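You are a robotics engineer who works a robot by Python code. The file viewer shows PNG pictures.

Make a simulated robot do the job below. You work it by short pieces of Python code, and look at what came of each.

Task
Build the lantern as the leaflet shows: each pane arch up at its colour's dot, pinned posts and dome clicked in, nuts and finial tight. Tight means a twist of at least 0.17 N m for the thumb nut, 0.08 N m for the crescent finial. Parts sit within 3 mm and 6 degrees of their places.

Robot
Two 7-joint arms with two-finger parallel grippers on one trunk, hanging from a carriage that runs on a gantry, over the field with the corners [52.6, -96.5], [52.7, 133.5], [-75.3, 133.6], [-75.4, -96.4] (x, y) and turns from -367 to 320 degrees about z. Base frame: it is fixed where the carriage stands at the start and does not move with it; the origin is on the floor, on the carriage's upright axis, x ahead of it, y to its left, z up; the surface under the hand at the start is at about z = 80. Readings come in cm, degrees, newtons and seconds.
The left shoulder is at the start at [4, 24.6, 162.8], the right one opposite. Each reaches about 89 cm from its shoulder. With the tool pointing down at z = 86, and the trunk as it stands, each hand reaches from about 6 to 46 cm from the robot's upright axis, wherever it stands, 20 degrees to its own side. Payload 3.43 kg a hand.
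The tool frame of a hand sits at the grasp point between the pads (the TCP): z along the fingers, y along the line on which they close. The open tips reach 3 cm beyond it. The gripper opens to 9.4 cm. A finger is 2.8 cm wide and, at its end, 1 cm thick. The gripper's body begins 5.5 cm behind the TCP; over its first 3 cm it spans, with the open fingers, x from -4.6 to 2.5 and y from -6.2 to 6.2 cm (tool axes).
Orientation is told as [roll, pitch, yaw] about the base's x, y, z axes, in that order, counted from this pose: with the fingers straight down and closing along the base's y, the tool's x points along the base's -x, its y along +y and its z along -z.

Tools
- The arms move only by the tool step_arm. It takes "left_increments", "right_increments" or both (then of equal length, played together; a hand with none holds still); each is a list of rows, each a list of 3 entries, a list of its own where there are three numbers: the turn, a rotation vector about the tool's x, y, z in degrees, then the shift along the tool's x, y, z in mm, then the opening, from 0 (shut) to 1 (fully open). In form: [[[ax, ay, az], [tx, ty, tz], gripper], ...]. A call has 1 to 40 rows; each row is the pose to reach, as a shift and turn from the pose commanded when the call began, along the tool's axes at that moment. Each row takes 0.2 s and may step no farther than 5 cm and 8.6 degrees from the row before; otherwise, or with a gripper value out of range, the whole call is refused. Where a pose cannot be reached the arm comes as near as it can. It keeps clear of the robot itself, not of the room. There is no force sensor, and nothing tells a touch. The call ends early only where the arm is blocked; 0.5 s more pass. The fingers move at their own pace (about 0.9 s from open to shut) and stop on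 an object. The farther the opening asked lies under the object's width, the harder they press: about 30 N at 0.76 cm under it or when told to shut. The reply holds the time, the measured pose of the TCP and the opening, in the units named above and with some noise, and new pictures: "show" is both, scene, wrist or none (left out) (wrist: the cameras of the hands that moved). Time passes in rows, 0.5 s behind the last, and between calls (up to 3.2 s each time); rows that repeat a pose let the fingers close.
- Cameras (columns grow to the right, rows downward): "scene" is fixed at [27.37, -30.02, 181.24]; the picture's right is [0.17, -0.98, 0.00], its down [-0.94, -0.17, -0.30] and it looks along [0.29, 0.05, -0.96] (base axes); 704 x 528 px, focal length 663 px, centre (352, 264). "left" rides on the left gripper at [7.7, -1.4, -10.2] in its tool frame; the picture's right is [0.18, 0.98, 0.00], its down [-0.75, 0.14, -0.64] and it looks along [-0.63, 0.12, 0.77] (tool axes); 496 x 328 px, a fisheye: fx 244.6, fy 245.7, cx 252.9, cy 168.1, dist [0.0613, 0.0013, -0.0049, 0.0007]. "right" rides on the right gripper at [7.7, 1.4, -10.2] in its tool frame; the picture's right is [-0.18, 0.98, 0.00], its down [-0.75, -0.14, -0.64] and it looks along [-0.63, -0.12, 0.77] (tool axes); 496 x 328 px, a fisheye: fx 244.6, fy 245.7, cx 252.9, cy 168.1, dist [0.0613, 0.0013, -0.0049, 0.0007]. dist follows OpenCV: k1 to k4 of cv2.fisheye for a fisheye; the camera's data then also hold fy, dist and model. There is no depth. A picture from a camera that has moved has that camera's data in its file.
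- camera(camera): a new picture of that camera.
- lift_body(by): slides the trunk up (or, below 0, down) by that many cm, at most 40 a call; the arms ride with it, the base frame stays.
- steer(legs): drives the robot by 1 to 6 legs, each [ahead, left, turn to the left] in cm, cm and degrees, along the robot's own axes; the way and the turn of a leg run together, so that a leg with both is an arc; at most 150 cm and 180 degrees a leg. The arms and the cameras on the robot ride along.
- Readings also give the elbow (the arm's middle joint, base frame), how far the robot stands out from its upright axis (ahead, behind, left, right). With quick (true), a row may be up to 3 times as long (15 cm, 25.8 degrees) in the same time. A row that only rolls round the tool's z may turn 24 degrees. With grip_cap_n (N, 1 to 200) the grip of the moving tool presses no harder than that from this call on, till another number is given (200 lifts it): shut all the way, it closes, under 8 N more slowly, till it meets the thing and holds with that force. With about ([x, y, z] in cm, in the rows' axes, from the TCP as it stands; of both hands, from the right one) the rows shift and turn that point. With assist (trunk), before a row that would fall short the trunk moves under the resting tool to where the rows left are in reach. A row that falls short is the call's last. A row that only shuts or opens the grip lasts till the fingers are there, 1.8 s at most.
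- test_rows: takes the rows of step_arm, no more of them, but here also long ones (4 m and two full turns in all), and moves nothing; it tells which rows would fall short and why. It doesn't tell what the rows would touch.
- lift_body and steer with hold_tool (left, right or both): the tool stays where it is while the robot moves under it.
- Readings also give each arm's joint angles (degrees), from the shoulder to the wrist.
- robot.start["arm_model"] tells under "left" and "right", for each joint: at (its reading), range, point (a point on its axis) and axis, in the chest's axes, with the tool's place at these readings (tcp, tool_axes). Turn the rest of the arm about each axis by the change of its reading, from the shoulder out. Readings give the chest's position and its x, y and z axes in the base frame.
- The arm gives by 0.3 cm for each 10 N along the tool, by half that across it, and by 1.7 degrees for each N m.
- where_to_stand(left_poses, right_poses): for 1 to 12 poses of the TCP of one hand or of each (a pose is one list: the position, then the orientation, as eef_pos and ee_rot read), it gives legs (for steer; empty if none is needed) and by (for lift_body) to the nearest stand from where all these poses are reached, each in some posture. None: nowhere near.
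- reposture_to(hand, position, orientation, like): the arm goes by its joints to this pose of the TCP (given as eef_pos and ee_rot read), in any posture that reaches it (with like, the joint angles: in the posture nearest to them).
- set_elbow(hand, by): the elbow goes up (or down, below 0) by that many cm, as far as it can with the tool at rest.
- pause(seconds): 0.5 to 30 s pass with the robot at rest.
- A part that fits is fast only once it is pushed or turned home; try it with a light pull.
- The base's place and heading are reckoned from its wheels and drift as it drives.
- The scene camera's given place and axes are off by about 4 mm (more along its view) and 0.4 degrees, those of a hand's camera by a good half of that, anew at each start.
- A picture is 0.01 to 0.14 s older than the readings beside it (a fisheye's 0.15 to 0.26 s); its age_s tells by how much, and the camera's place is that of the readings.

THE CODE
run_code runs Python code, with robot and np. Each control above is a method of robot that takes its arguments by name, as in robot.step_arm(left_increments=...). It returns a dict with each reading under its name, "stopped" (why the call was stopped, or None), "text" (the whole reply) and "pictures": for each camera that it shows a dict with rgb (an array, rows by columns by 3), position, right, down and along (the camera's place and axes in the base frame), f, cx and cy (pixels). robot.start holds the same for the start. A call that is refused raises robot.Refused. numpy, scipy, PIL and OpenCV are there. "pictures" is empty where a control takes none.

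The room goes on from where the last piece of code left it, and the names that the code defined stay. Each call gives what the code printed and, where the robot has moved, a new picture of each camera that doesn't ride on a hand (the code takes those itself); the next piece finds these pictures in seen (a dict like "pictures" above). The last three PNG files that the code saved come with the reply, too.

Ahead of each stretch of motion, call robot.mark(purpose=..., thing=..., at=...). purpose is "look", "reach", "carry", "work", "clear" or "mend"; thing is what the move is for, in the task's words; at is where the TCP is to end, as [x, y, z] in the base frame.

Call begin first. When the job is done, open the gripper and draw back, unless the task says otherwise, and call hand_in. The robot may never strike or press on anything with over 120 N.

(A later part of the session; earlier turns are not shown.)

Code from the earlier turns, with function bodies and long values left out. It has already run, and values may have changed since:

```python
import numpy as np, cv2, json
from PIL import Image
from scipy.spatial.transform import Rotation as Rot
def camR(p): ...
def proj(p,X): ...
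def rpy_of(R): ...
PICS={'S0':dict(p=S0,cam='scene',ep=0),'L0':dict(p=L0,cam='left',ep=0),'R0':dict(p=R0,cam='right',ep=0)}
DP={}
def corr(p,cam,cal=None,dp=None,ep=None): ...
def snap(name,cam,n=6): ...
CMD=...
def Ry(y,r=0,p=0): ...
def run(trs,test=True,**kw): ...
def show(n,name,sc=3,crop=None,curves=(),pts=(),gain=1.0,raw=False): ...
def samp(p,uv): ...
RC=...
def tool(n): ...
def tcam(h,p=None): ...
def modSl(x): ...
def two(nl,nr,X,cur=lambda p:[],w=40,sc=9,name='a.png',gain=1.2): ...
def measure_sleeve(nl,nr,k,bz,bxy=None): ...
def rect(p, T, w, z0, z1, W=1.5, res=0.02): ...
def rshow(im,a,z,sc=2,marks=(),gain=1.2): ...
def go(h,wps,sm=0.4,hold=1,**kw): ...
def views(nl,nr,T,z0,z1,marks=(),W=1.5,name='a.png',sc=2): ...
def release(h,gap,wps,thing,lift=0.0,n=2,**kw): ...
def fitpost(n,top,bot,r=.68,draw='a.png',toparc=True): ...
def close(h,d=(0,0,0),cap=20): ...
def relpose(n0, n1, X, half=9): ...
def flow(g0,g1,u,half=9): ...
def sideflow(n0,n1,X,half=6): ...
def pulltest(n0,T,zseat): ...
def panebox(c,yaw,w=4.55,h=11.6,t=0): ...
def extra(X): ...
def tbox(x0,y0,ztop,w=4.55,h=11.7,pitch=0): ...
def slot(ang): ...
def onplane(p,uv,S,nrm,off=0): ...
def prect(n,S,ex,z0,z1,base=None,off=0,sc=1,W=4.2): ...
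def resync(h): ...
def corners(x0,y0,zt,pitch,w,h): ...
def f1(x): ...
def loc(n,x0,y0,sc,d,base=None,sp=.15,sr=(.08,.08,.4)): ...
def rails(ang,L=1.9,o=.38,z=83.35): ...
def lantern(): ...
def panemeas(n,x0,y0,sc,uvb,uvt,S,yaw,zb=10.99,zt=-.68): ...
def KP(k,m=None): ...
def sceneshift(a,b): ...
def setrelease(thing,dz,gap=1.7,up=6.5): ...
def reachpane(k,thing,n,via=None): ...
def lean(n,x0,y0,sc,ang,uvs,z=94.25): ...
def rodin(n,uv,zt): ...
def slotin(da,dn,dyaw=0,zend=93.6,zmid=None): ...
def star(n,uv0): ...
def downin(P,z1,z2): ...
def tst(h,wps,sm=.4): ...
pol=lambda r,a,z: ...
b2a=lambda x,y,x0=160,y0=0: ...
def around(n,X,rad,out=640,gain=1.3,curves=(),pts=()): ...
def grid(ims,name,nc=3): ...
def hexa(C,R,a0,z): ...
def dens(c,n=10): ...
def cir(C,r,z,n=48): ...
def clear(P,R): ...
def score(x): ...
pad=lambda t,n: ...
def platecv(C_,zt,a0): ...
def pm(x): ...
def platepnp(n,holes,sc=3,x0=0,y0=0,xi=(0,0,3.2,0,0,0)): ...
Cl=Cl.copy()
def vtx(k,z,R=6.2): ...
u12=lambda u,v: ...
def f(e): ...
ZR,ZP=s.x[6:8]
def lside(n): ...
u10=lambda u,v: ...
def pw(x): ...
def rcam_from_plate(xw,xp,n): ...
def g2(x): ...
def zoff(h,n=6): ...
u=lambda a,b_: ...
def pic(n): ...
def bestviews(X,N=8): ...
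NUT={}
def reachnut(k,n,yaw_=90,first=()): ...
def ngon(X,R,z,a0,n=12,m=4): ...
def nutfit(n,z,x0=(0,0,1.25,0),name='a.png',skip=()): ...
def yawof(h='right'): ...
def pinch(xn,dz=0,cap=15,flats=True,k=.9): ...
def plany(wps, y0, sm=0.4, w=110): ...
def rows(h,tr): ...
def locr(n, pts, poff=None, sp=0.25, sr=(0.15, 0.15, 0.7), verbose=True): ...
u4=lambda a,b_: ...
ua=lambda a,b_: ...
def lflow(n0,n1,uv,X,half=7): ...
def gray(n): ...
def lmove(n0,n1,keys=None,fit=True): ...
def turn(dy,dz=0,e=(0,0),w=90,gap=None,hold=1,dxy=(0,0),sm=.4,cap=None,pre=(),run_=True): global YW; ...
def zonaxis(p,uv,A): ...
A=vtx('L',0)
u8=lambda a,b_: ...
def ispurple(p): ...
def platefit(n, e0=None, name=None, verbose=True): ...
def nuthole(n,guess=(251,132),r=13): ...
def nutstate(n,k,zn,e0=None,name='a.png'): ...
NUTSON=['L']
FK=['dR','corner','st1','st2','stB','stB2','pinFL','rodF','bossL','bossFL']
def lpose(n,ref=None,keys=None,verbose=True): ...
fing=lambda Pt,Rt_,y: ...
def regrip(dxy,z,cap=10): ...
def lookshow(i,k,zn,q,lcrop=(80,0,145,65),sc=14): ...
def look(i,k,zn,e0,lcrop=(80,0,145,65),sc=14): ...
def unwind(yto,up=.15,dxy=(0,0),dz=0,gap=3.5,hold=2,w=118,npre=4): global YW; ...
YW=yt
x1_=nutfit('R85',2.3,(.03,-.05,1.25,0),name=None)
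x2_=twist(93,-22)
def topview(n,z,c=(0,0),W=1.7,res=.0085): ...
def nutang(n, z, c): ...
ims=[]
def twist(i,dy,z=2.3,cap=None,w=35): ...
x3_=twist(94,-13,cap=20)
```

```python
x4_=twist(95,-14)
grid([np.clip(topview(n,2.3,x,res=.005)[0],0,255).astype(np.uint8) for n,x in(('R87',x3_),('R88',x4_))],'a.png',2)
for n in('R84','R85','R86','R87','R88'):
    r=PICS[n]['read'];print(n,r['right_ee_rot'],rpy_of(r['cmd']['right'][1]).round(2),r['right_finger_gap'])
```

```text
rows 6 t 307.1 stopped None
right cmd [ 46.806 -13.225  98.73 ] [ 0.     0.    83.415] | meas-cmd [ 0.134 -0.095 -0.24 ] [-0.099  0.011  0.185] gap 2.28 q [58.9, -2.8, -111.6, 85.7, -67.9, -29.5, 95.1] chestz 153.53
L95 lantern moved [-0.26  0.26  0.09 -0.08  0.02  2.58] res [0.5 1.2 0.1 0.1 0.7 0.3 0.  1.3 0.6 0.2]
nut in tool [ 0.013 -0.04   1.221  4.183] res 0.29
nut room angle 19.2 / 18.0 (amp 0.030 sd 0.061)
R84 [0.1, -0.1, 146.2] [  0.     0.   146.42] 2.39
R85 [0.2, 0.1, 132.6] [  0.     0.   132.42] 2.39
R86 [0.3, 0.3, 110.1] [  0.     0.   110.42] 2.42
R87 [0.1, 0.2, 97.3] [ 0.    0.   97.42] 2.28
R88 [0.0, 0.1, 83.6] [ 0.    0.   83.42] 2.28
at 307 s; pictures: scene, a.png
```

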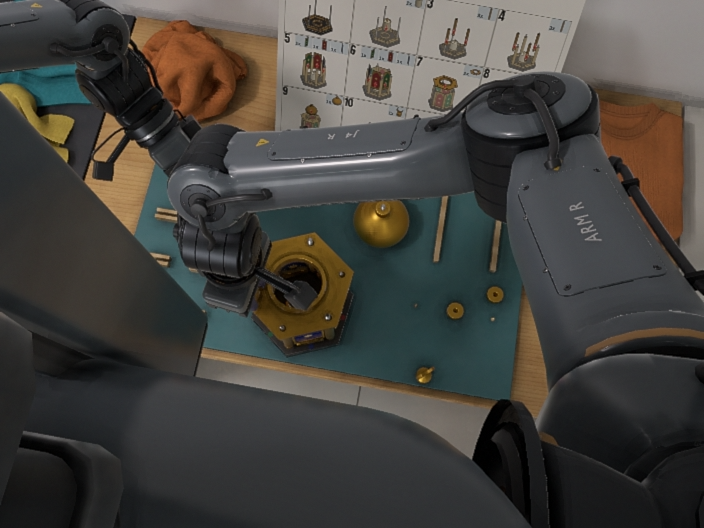

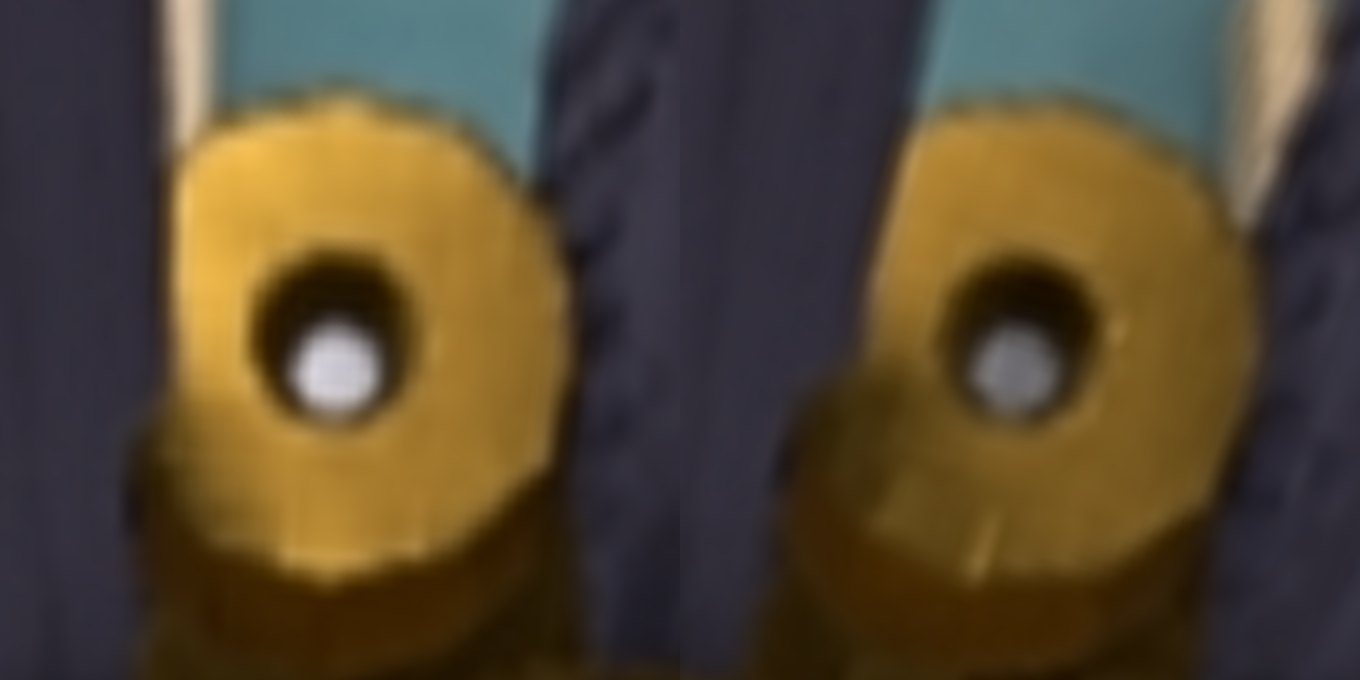

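```python
def rewind(dy,gap=3.0,w=70,dxy=(0,0),dz=0,hold=1):
    global YW
    P,R,g=CMD['right'];pre=[(P,R,gap)]*4;old=CMD['right'];CMD['right']=list(pre[-1]);tr=turn(dy,w=w,hold=hold,pre=pre,dxy=dxy,dz=dz,run_=False);CMD['right']=old
    run({'right':tr},quick=True);YW+=dy
rewind(58)
snap('R89','right',12);x5_=nutfit('R89',2.3,(.03,-.05,1.25,0),name=None);print('room',(YW-x5_[3])%30,(YW-nutang('R89',2.3,x5_)[0])%30)
d=CMD['right'][1]@np.array([x5_[0]*.8,(x5_[1]+.055)*.8,0]);regrip(d[:2],98.73,20)
x6_=twist(97,-15)
grid([np.clip(topview(n,2.3,x,res=.005)[0],0,255).astype(np.uint8) for n,x in(('R89',x5_),('R90',x6_))],'a.png',2)
```

```text
rows 12 t 310.1 stopped None
right cmd [ 46.806 -13.225  98.73 ] [  0.      0.    141.415] | meas-cmd [ 0.204 -0.015 -0.26 ] [-0.125 -0.156 -0.015] gap 2.98 q [68.1, -8.1, -123.4, 87.6, -59.2, -20.6, 45.4] chestz 153.46
nut in tool [-0.029 -0.066  1.239  2.423] res 0.22
room 18.99235434751313 22.007789826670177
rows 2 t 311.2 stopped None
right cmd [ 46.794 -13.203  98.73 ] [  0.      0.    141.415] | meas-cmd [ 0.286 -0.117 -0.25 ] [-0.281 -0.031 -0.115] gap 2.37 q [68.1, -8.2, -123.3, 87.3, -59.4, -20.4, 45.4] chestz 153.46
rows 7 t 313.0 stopped None
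right cmd [ 46.794 -13.203  98.73 ] [  0.      0.    126.415] | meas-cmd [ 0.336 -0.087 -0.22 ] [ 0.021  0.14  -0.015] gap 2.28 q [65.6, -6.3, -120.0, 87.0, -61.7, -22.8, 57.7] chestz 153.46
L97 lantern moved [-0.26  0.34  0.12 -0.05  0.04  2.41] res [0.5 1.2 0.1 0.1 0.8 0.3 0.  1.  0.6 0.2]
nut in tool [ -0.053  -0.077   1.194 -11.485] res 0.18
nut room angle 17.9 / 1.1 (amp 0.003 sd 0.033)
at 313 s; pictures: scene, a.png
```

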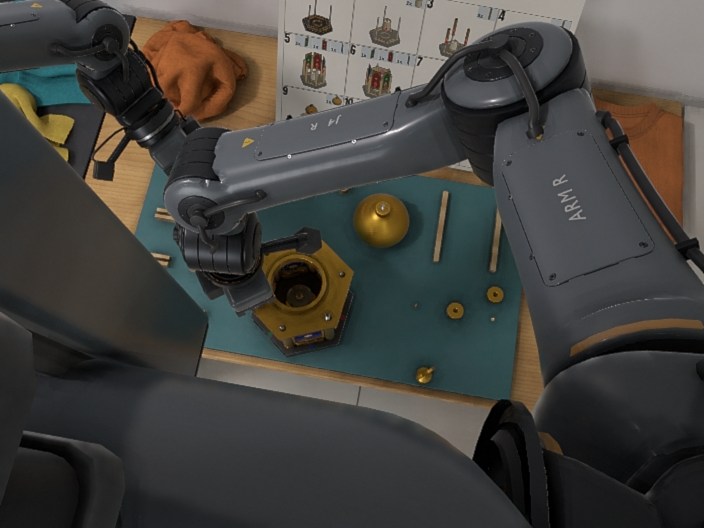

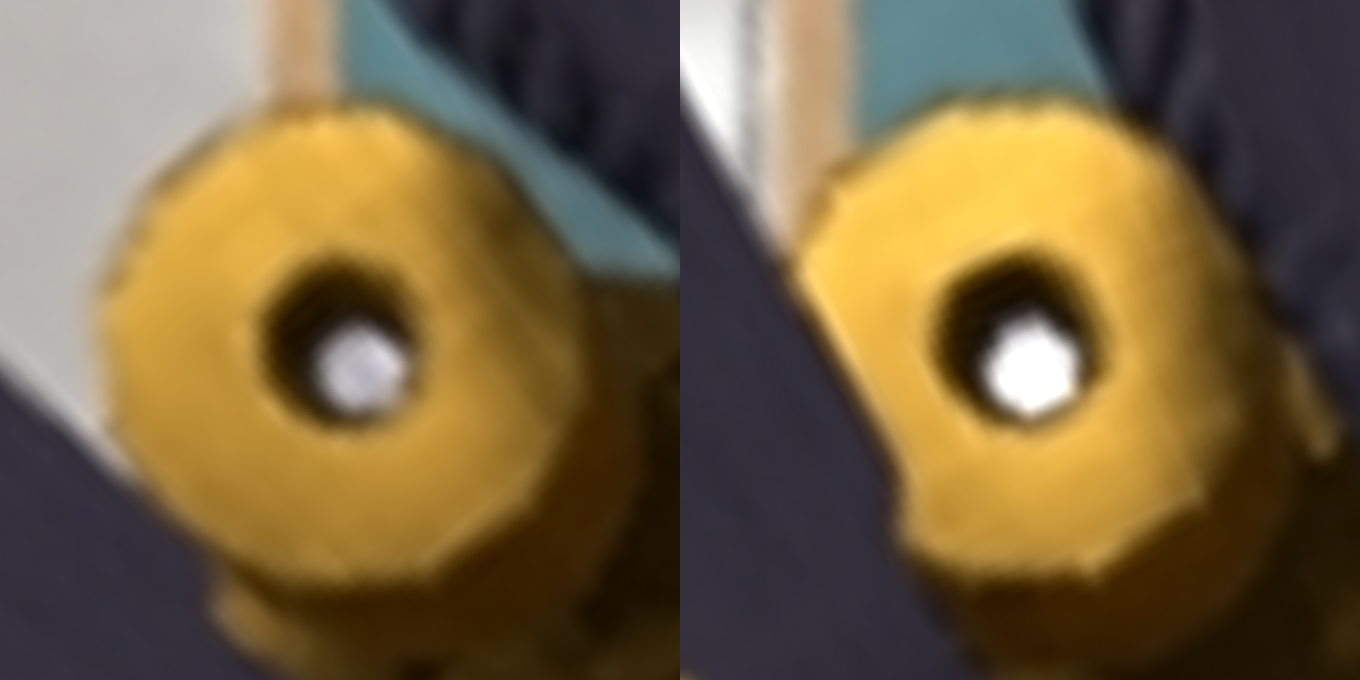

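```python
x7_=twist(98,-15)
grid([np.clip(topview(n,2.3,x,res=.005)[0],0,255).astype(np.uint8) for n,x in(('R90',x6_),('R91',x7_))],'a.png',2)
```

```text
rows 7 t 314.5 stopped None
right cmd [ 46.794 -13.203  98.73 ] [  0.      0.    111.415] | meas-cmd [ 0.176  0.003 -0.25 ] [-0.389  0.169  0.184] gap 2.39 q [63.7, -5.5, -117.7, 86.4, -63.8, -24.4, 71.2] chestz 153.45
L98 lantern moved [-0.31  0.36  0.13 -0.02  0.19  2.13] res [0.5 1.1 0.  0.2 0.9 0.4 0.2 1.  0.5 0.3]
nut in tool [ 0.068 -0.07   1.199  4.77 ] res 0.14
nut room angle 16.6 / 17.4 (amp 0.015 sd 0.008)
at 315 s; pictures: scene, a.png
```

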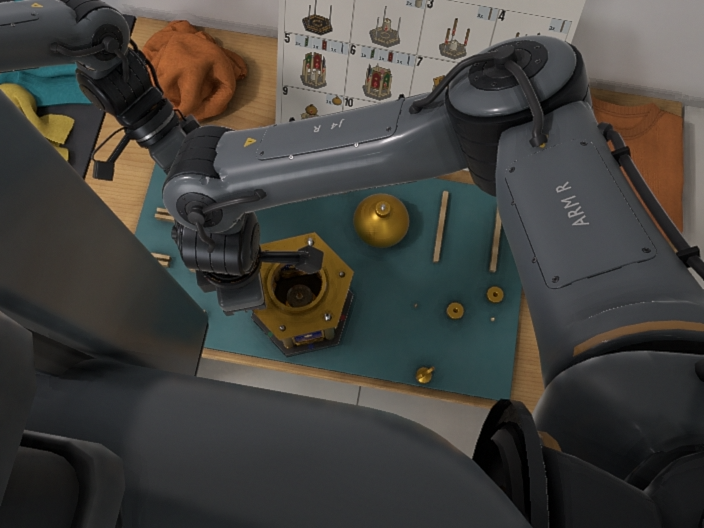

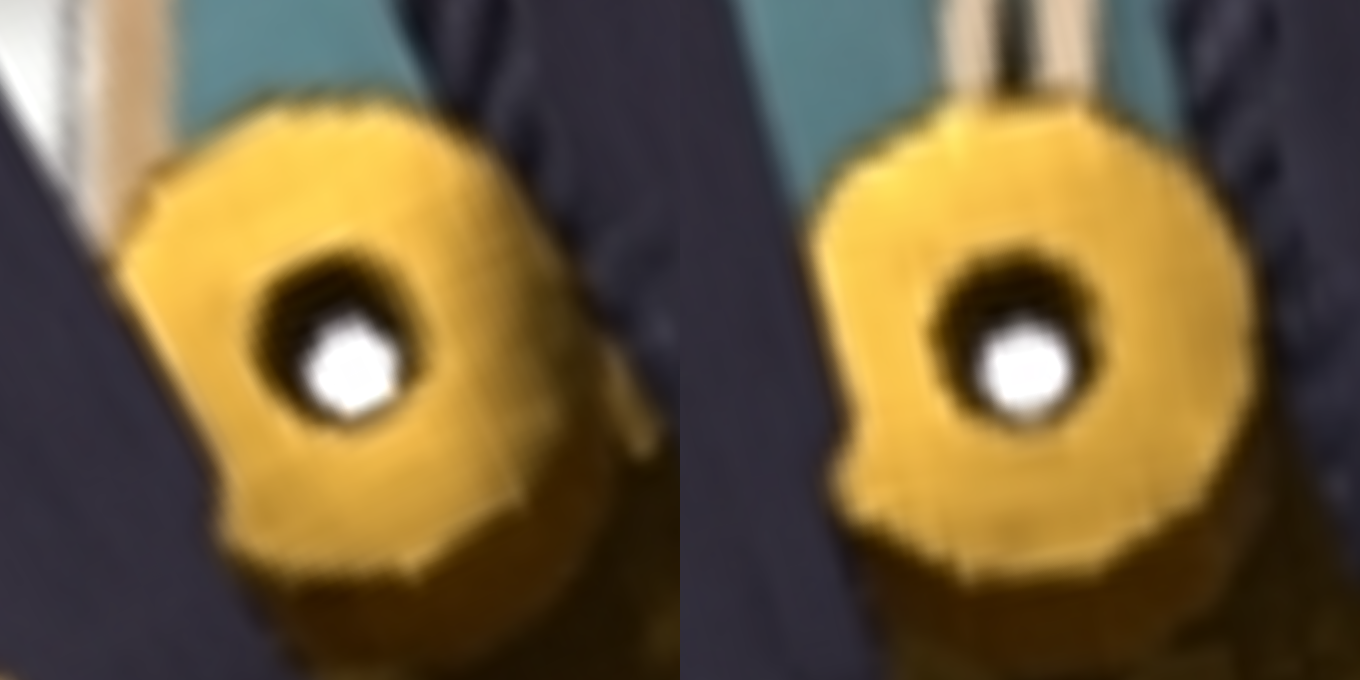

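```python
WL=dict(t=np.array([-.38,-.02,0]),th=1.9)
def toWorld(X): return Cl*[1,1,0]+WL['t']+Rot.from_euler('z',WL['th'],degrees=True).apply(np.asarray(X)-Cl*[1,1,0])
def toLant(X): return Cl*[1,1,0]+Rot.from_euler('z',-WL['th'],degrees=True).apply(np.asarray(X)-Cl*[1,1,0]-WL['t'])
def dp0(n): c=corr(PICS[n]['p'],'right')['position'];return np.r_[toLant(c)-c,0,0,-WL['th']]
def updW(n):
    c=corr(PICS[n]['p'],'right')['position'];e=DP[n];th_=-e[5];cl=c+e[:3];t=c-Cl*[1,1,0]-Rot.from_euler('z',th_,degrees=True).apply(cl-Cl*[1,1,0]);print(n,'lantern t',t.round(2),'th %.2f'%th_);return t*[1,1,0],th_
for n in('R75','R76','R77','R79','R80','R82'): updW(n)
P,R,g=CMD['right'];robot.mark(purpose='clear',thing='thumb nut',at=(P+[0,0,3]).tolist())
run({'right':[(P,R,3.3)]*4+[(P+[0,0,d],R,3.5) for d in(.4,1.2,2.1,2.7,2.8)]})
snap('R92','right',12);snap('L99','left',12);q=lpose('L99');show('R92','a.png',3,gain=1.3);show(q,'c.png',8,(80,0,200,150),[cir(A,1.25,96.22),cir(A,.4,96.22)],gain=1.4)
```

```text
R75 lantern t [-0.42 -0.27  0.09] th 1.00
R76 lantern t [-0.44  0.    0.19] th 1.36
R77 lantern t [-0.25 -0.21  0.12] th 1.62
R79 lantern t [-0.27 -0.11  0.16] th 1.83
R80 lantern t [-0.46  0.17  0.1 ] th 2.45
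R82 lantern t [-0.42 -0.29 -0.  ] th 2.17
rows 9 t 316.8 stopped None
right cmd [ 46.794 -13.203 101.53 ] [  0.      0.    111.415] | meas-cmd [-0.044  0.013 -0.27 ] [-0.316 -0.016 -0.115] gap 3.51 q [65.8, -4.8, -115.2, 90.8, -67.5, -24.5, 75.0] chestz 153.45
L99 lantern moved [-0.3   0.24  0.08 -0.08  0.05  2.55] res [0.5 1.7 0.2 0.1 0.7 0.3 0.  1.4 0.5 0.2]
a.png crop [0, 0] scale 3
c.png crop [80, 0] scale 8
at 317 s; pictures: scene, a.png, c.png
```

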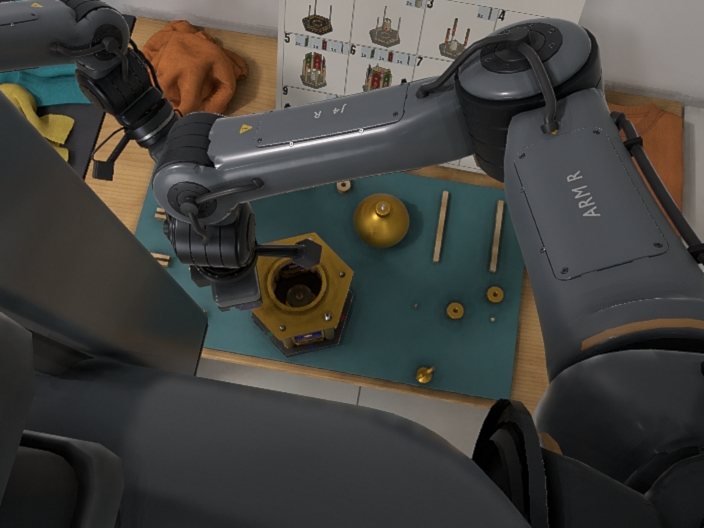

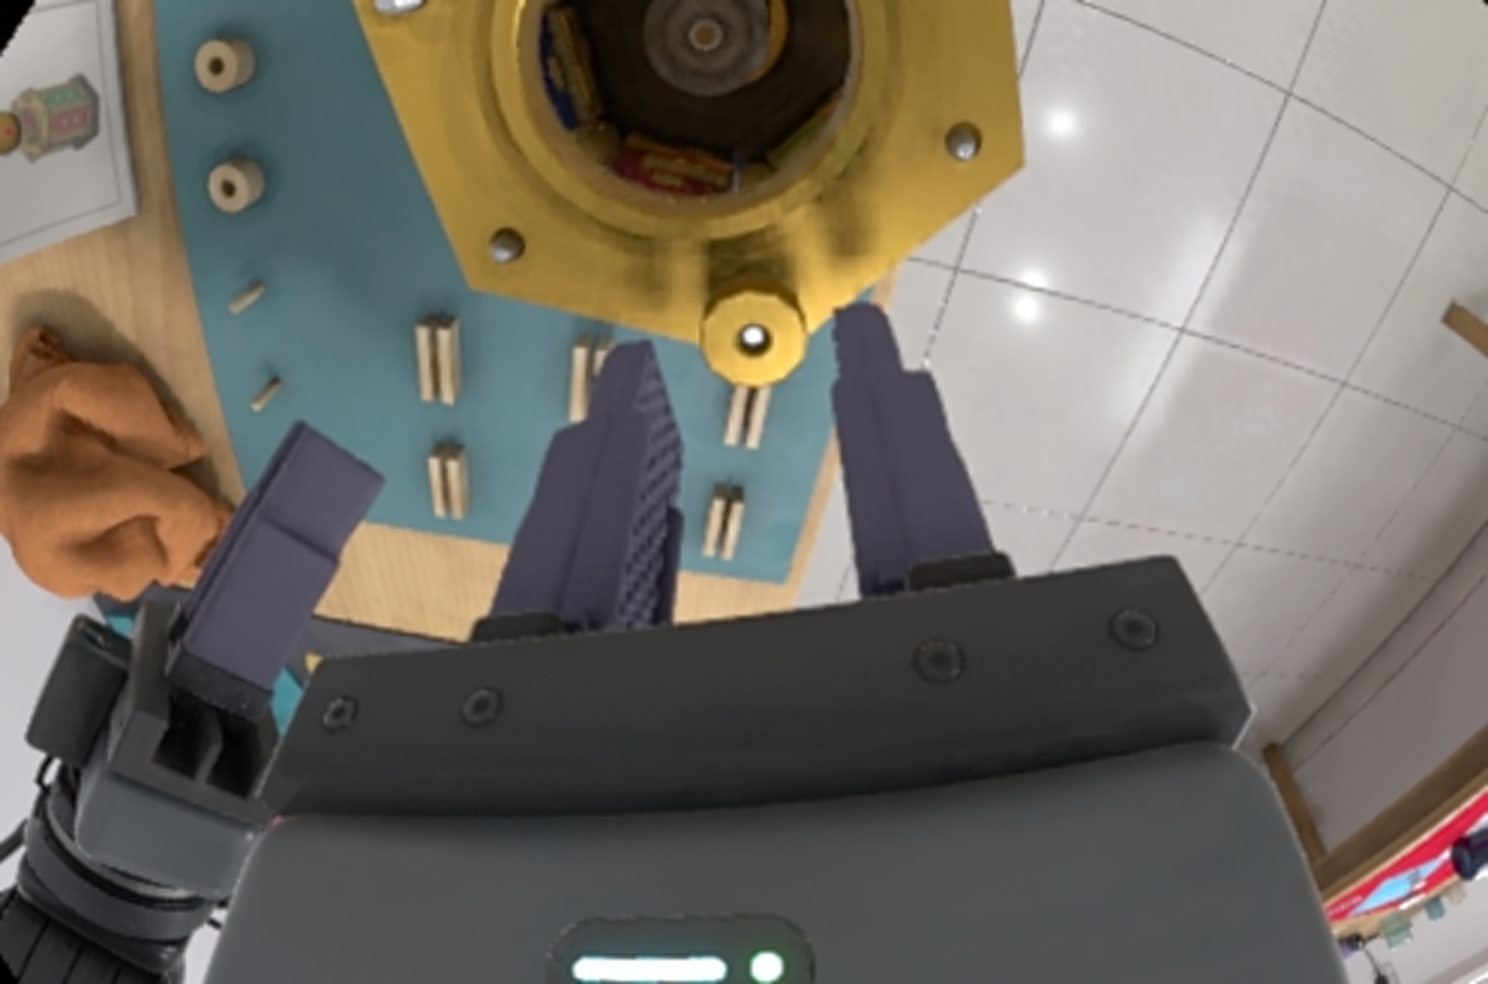

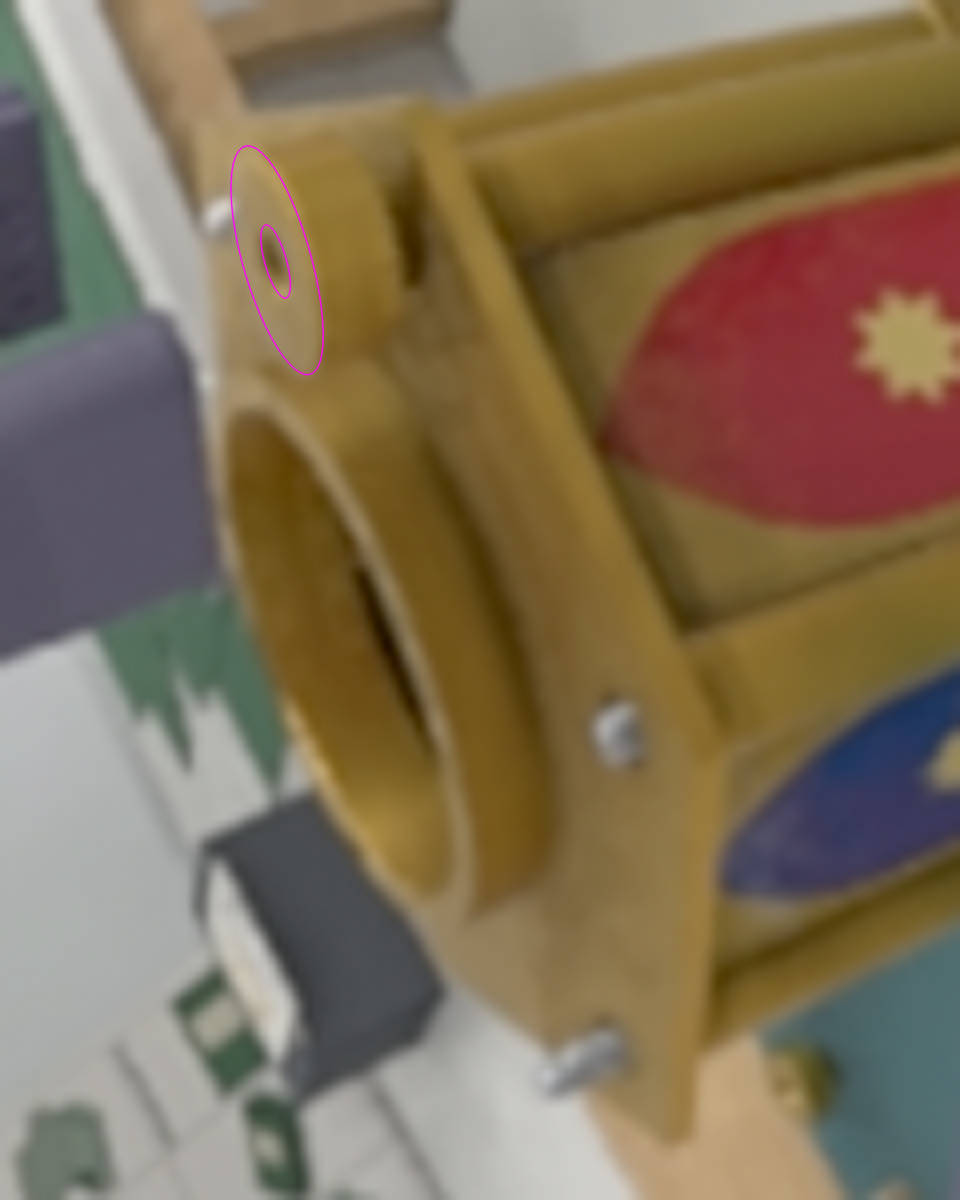

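```python
def goy(wps,w=95,hold=2,sm=.4):
    global YW
    tr=plany(wps,YW,sm,w);r=run({'right':tr+[tr[-1]]*hold},quick=True)
    for q_ in wps:
        if q_[1] is not None: YW=q_[1]
    return r
def reachnut(k,n,yaw_):
    X=NUT[k];G=np.array([X[0]-.08,X[1]+.0,85.05]);P=CMD['right'][0];robot.mark(purpose='reach',thing='thumb nut',at=G.tolist())
    s=(-31-P[1])/(G[1]-P[1]);m=P+(G-P)*s
    goy([((m[0],-31,101.2),YW+(yaw_-YW)*.5,3.9,17),((G[0],G[1]+.7,92),yaw_-3,None,17),((G[0],G[1],87.5),yaw_,None,11),(G,None,None,5)])
    snap(n,'right',10)
reachnut('nutB','R93',215)
xn=nutfit('R93',2.6,(0,-.05,1.23,0));print(nutang('R93',2.6,xn))
```

```text
rows 18 t 320.5 stopped None
right cmd [ 52.62  -42.143  85.05 ] [   0.    0. -145.] | meas-cmd [ 0.18   0.053 -0.32 ] [-0.107 -0.197 -0.1  ] gap 3.83 q [54.3, 30.6, -123.7, 79.0, -33.1, -21.3, -77.7] chestz 153.49
nut in tool [ 0.184 -0.185  1.271  4.464] res 0.10
a.png crop [180, 60] scale 10
(np.float64(4.283104529333733), np.float64(0.012848834856638215), np.float64(0.006392682259776238))
at 321 s; pictures: scene, a.png
```

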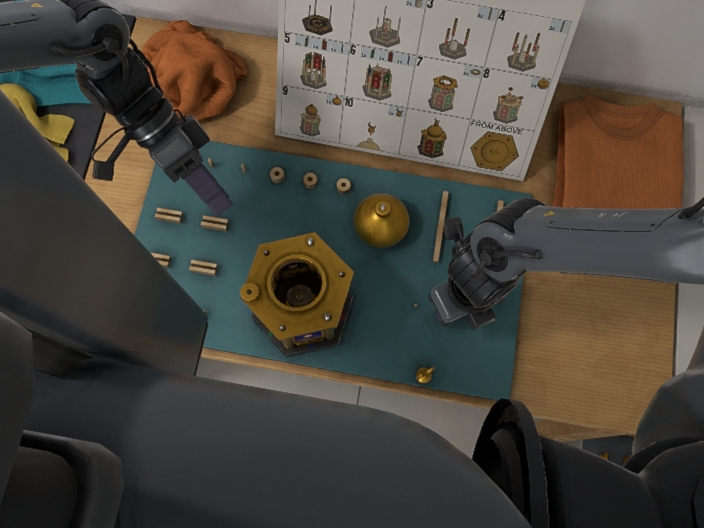

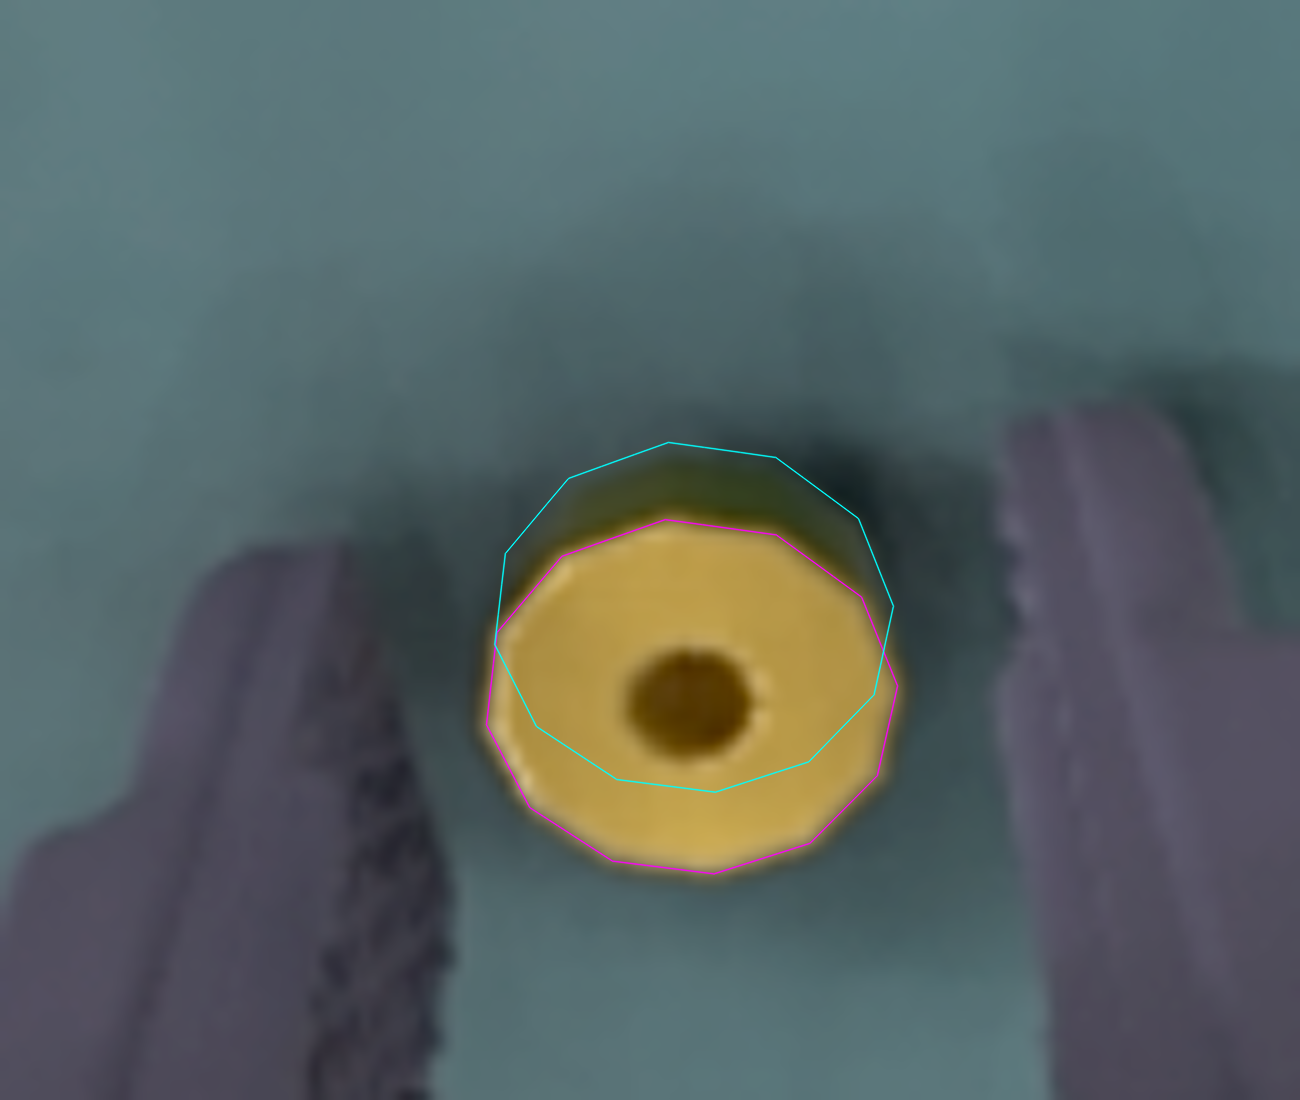

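```python
def pinch(d,a0,dz=0,cap=15):
    global YW
    P,R,g=CMD['right'];da=(a0+7.5)%15-7.5;YW-=da;P2=P+R@np.array([d[0],d[1],0])+[0,0,dz]
    return run({'right':[(P2,Ry(YW),g),(P2,Ry(YW),g),(P2,Ry(YW),0.0)]},test=False,grip_cap_n=cap)
pinch((.25,-.12),4.4,dz=.1)
WL=dict(t=np.array([-.35,0.02,0]),th=2.1)
def carrynut(k,ye):
    T=toWorld(vtx(k,0));Hn=np.array([T[0]-.25,T[1],100.5]);P=CMD['right'][0];robot.mark(purpose='carry',thing='thumb nut',at=[T[0],T[1],99.4]);v=(Hn-P)*[1,1,0];v/=np.linalg.norm(v)
    goy([(P+[0,0,2.5],None,None,7),(P+v*2+[0,0,10],YW+(ye-YW)*.35,None,15),(Hn-v*7+[0,0,1.6],YW+(ye-YW)*.75,None,15),(Hn-v*.7+[0,0,1.3],ye-4,None,12),(Hn,ye,None,3)],hold=2)
carrynut('F',340)
snap('L101','left',12);snap('R94','right',12);q=lpose('L101')
platefit('R94',dp0('R94'),'a.png');updW('R94');show(tcam('right',PICS['R94']['p']),'b.png',10,(180,60,310,170),gain=1.4);show(q,'c.png',14,(110,100,190,165),[cir(vtx('F',0),.3,ZR)],gain=1.4)
```

```text
rows 3 t 322.2 stopped None
right cmd [ 52.756 -41.902  85.15 ] [   0.     0.  -149.4] | meas-cmd [ 0.034 -0.058 -0.17 ] [-0.309 -0.067  0.   ] gap 2.33 q [53.6, 30.9, -122.1, 78.9, -34.0, -21.9, -74.2] chestz 153.49
rows 19 t 326.1 stopped None
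right cmd [ 55.181 -19.639 100.5  ] [  0.   0. -20.] | meas-cmd [ 0.099  0.039 -0.17 ] [-0.06   0.128  0.   ] gap 2.35 q [77.7, 0.9, -127.1, 89.8, -52.9, -12.1, -160.8] chestz 153.33
L101 lantern moved [-0.25  0.2   0.06  0.04  0.14  3.16] res [0.7 2.  0.1 0.1 0.7 0.3 0.1 6.4 0.6 0.3]
fit [ 0.767 -0.042  0.021  0.094  0.456 -1.995] n 185 med px 0.19
a.png crop [0, 0] scale 4
R94 lantern t [-0.65  0.06 -0.02] th 1.99
b.png crop [180, 60] scale 10
c.png crop [110, 100] scale 14
at 326 s; pictures: scene, a.png, b.png, c.png
```

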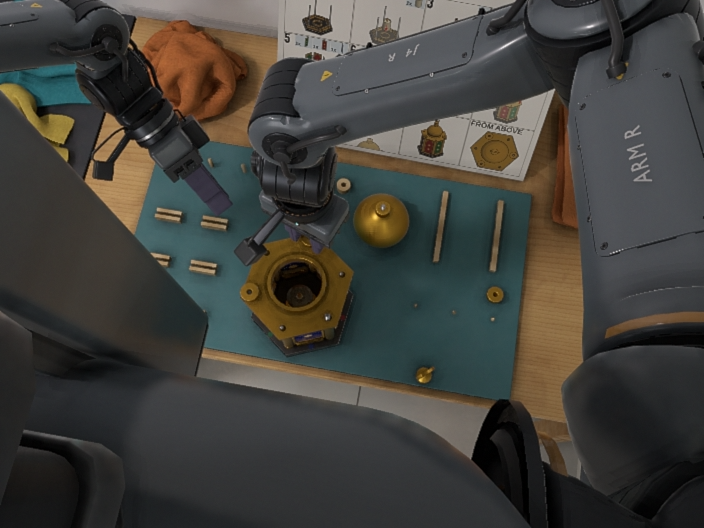

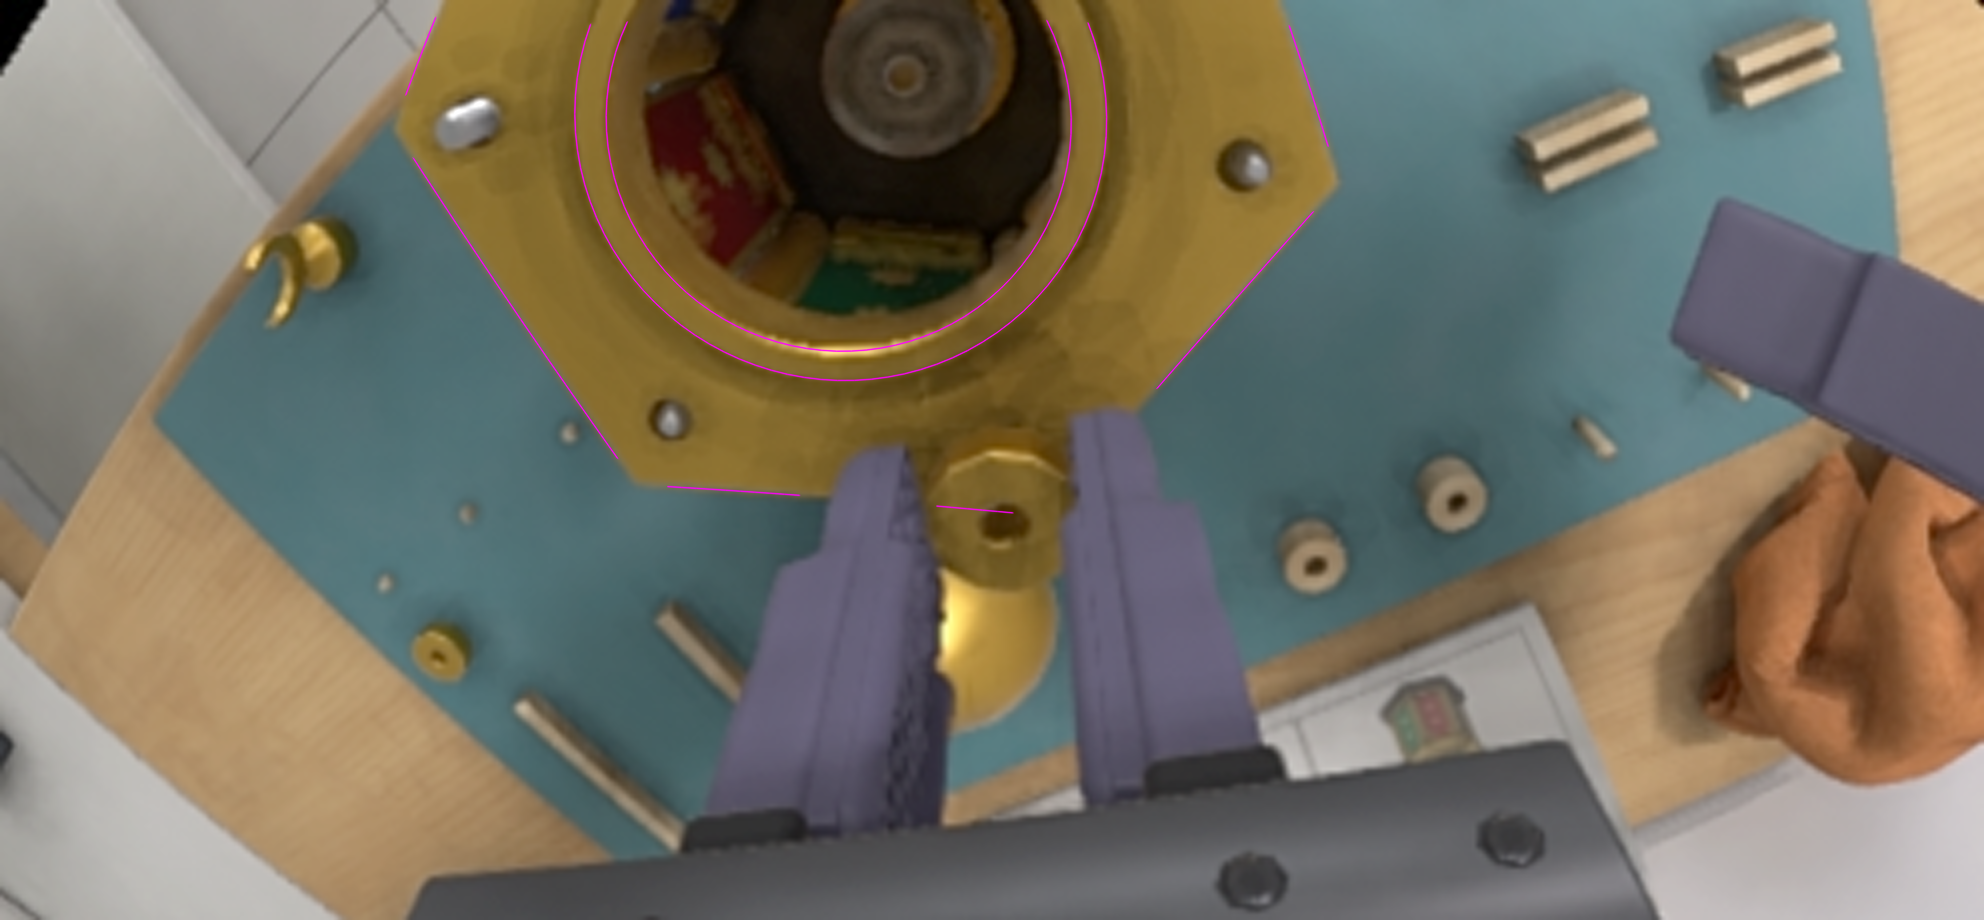

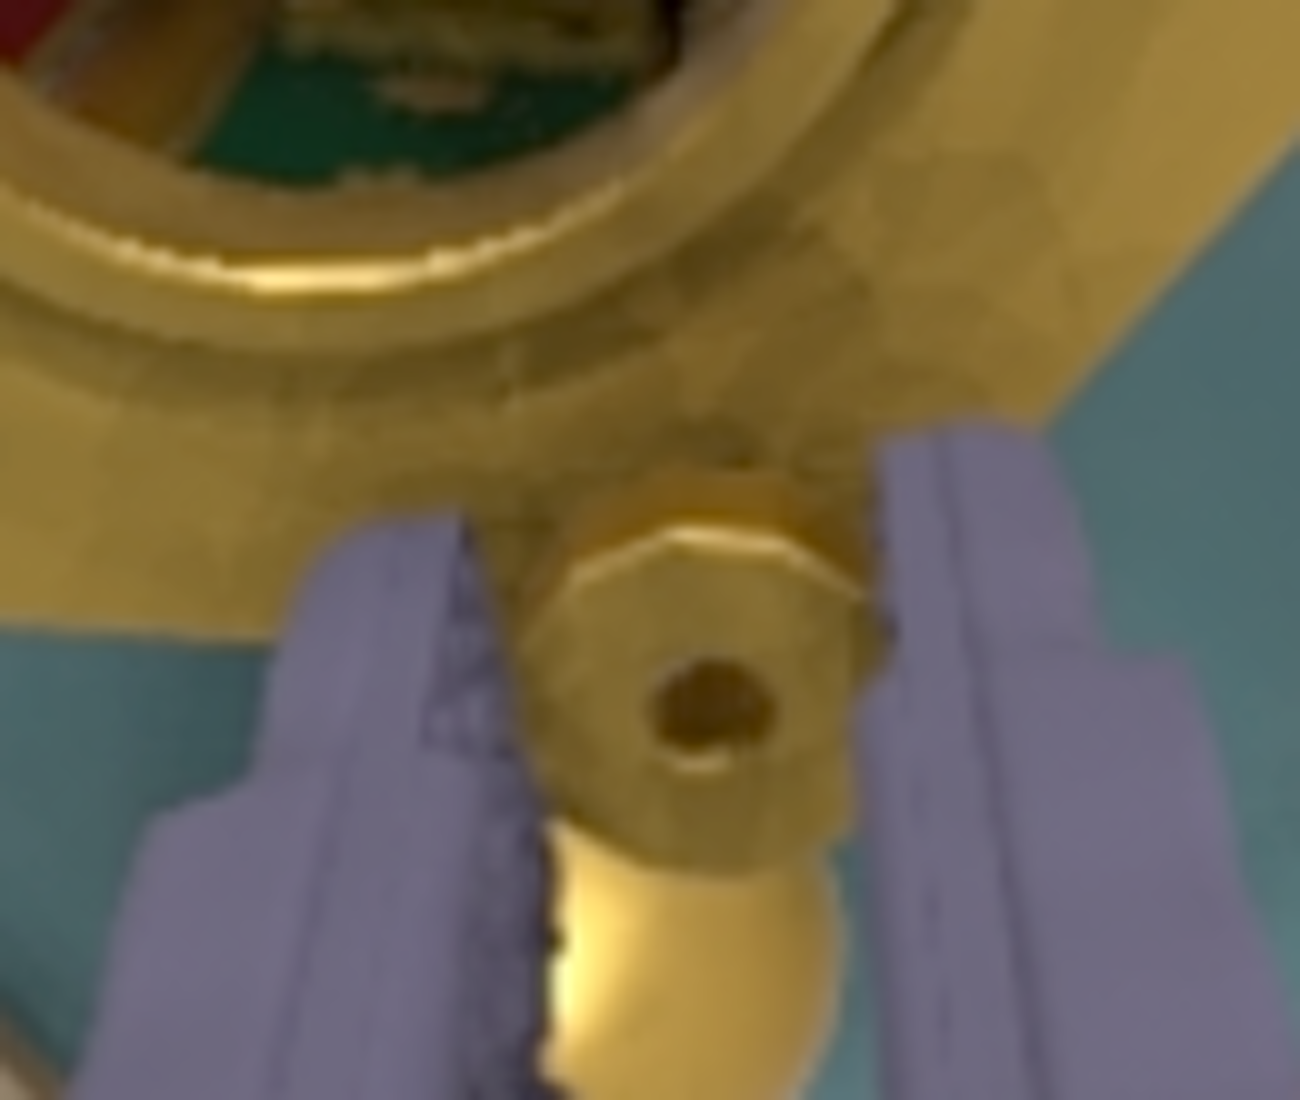

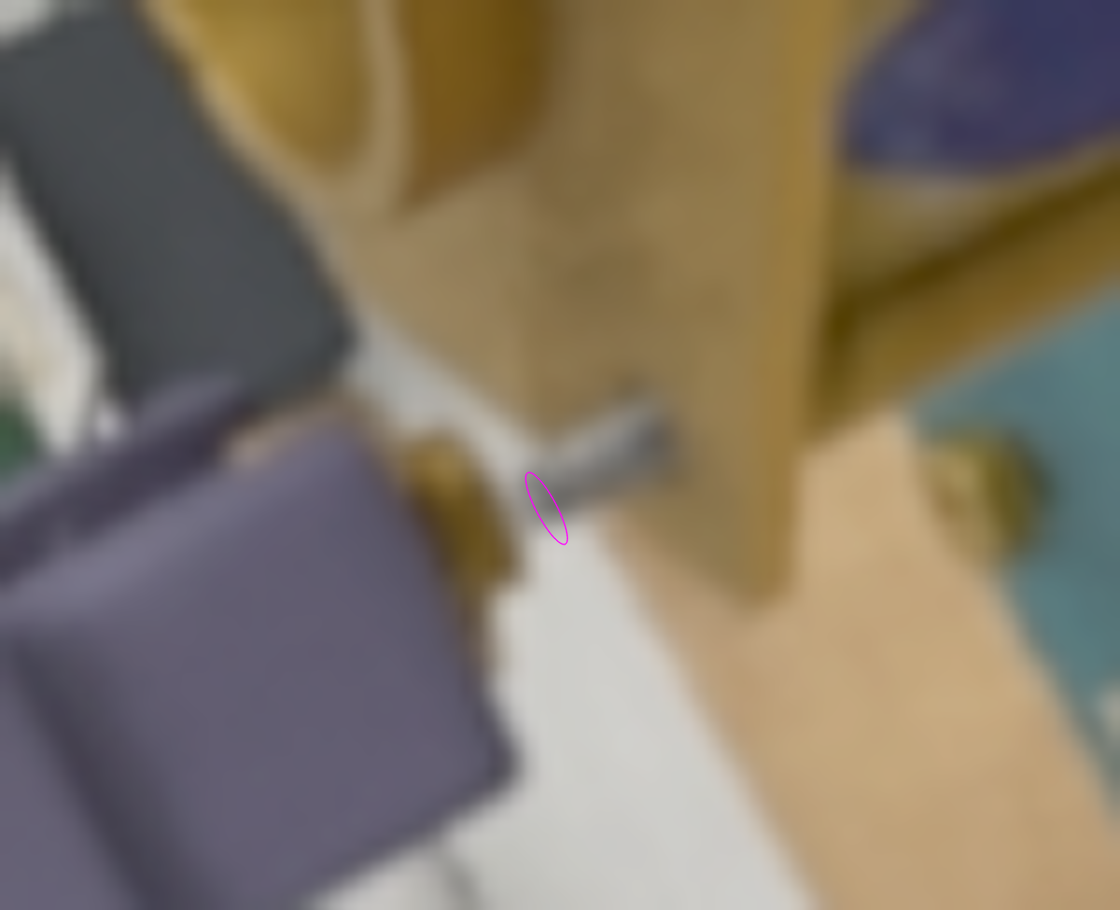

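```python
names=['snap','show','turn','unwind','rewind','regrip','pinch','reachnut','carrynut','nutfit','nutang','topview','nuthole','platefit','dp0','updW','toWorld','toLant','nutstate','look','lookshow','twist','locr','lpose','lside','plany','goy','go','close','release','grip','resync','rows','run','plan','chain','zonaxis','lmove','pl','around','grid','tri','efit','bestviews','relpose']
snap('R95','right',12);snap('L102','left',12)
print(FK)
FK=[k for k in FK if k!='rodF']
q=lpose('L102')
A=vtx('F',0)
show(q,'b.png',14,(110,100,190,165),[cir(A,.25,95.9),(cir(A,.4,95.9),1)],gain=1.4)
if 'F' not in NUTSON: NUTSON.append('F')
d_,zt=nutstate('R95','F',97.7,e0=dp0('R95'),name='a.png')
updW('R95')
x=nutfit('R95',2.62,name='c.png')
print(tool('R95'))
```

```text
['dR', 'corner', 'st1', 'st2', 'stB', 'stB2', 'pinFL', 'rodF', 'bossL', 'bossFL']
L102 lantern moved [-0.31  0.2   0.04  0.08  0.08  2.56] res [0.6 1.7 0.2 0.  0.4 0.1 0.1 0.5 0.3]
b.png crop [110, 100] scale 14
fit [ 0.775 -0.051  0.024  0.128  0.477 -2.001] n 184 med px 0.19
a.png crop [0, 0] scale 4
hole px [250.1 129.6] tool z 100.14 tips 97.14 nut in tool [ 0.29 -0.07  2.44] nut-plate hole [-0.24  0.03] move tool by [-0.28  0.08] lantern yaw 2.0
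R95 lantern t [-0.66  0.07 -0.02] th 2.00
nut in tool [ 0.116 -0.075  1.273  2.411] res 0.23
c.png crop [180, 60] scale 10
(array([ 55.832, -19.898, 100.136]), array([[-0.927,  0.375, -0.01 ],
       [ 0.375,  0.927, -0.001],
       [ 0.008, -0.005, -1.   ]]))
at 326 s; pictures: b.png, a.png, c.png
```

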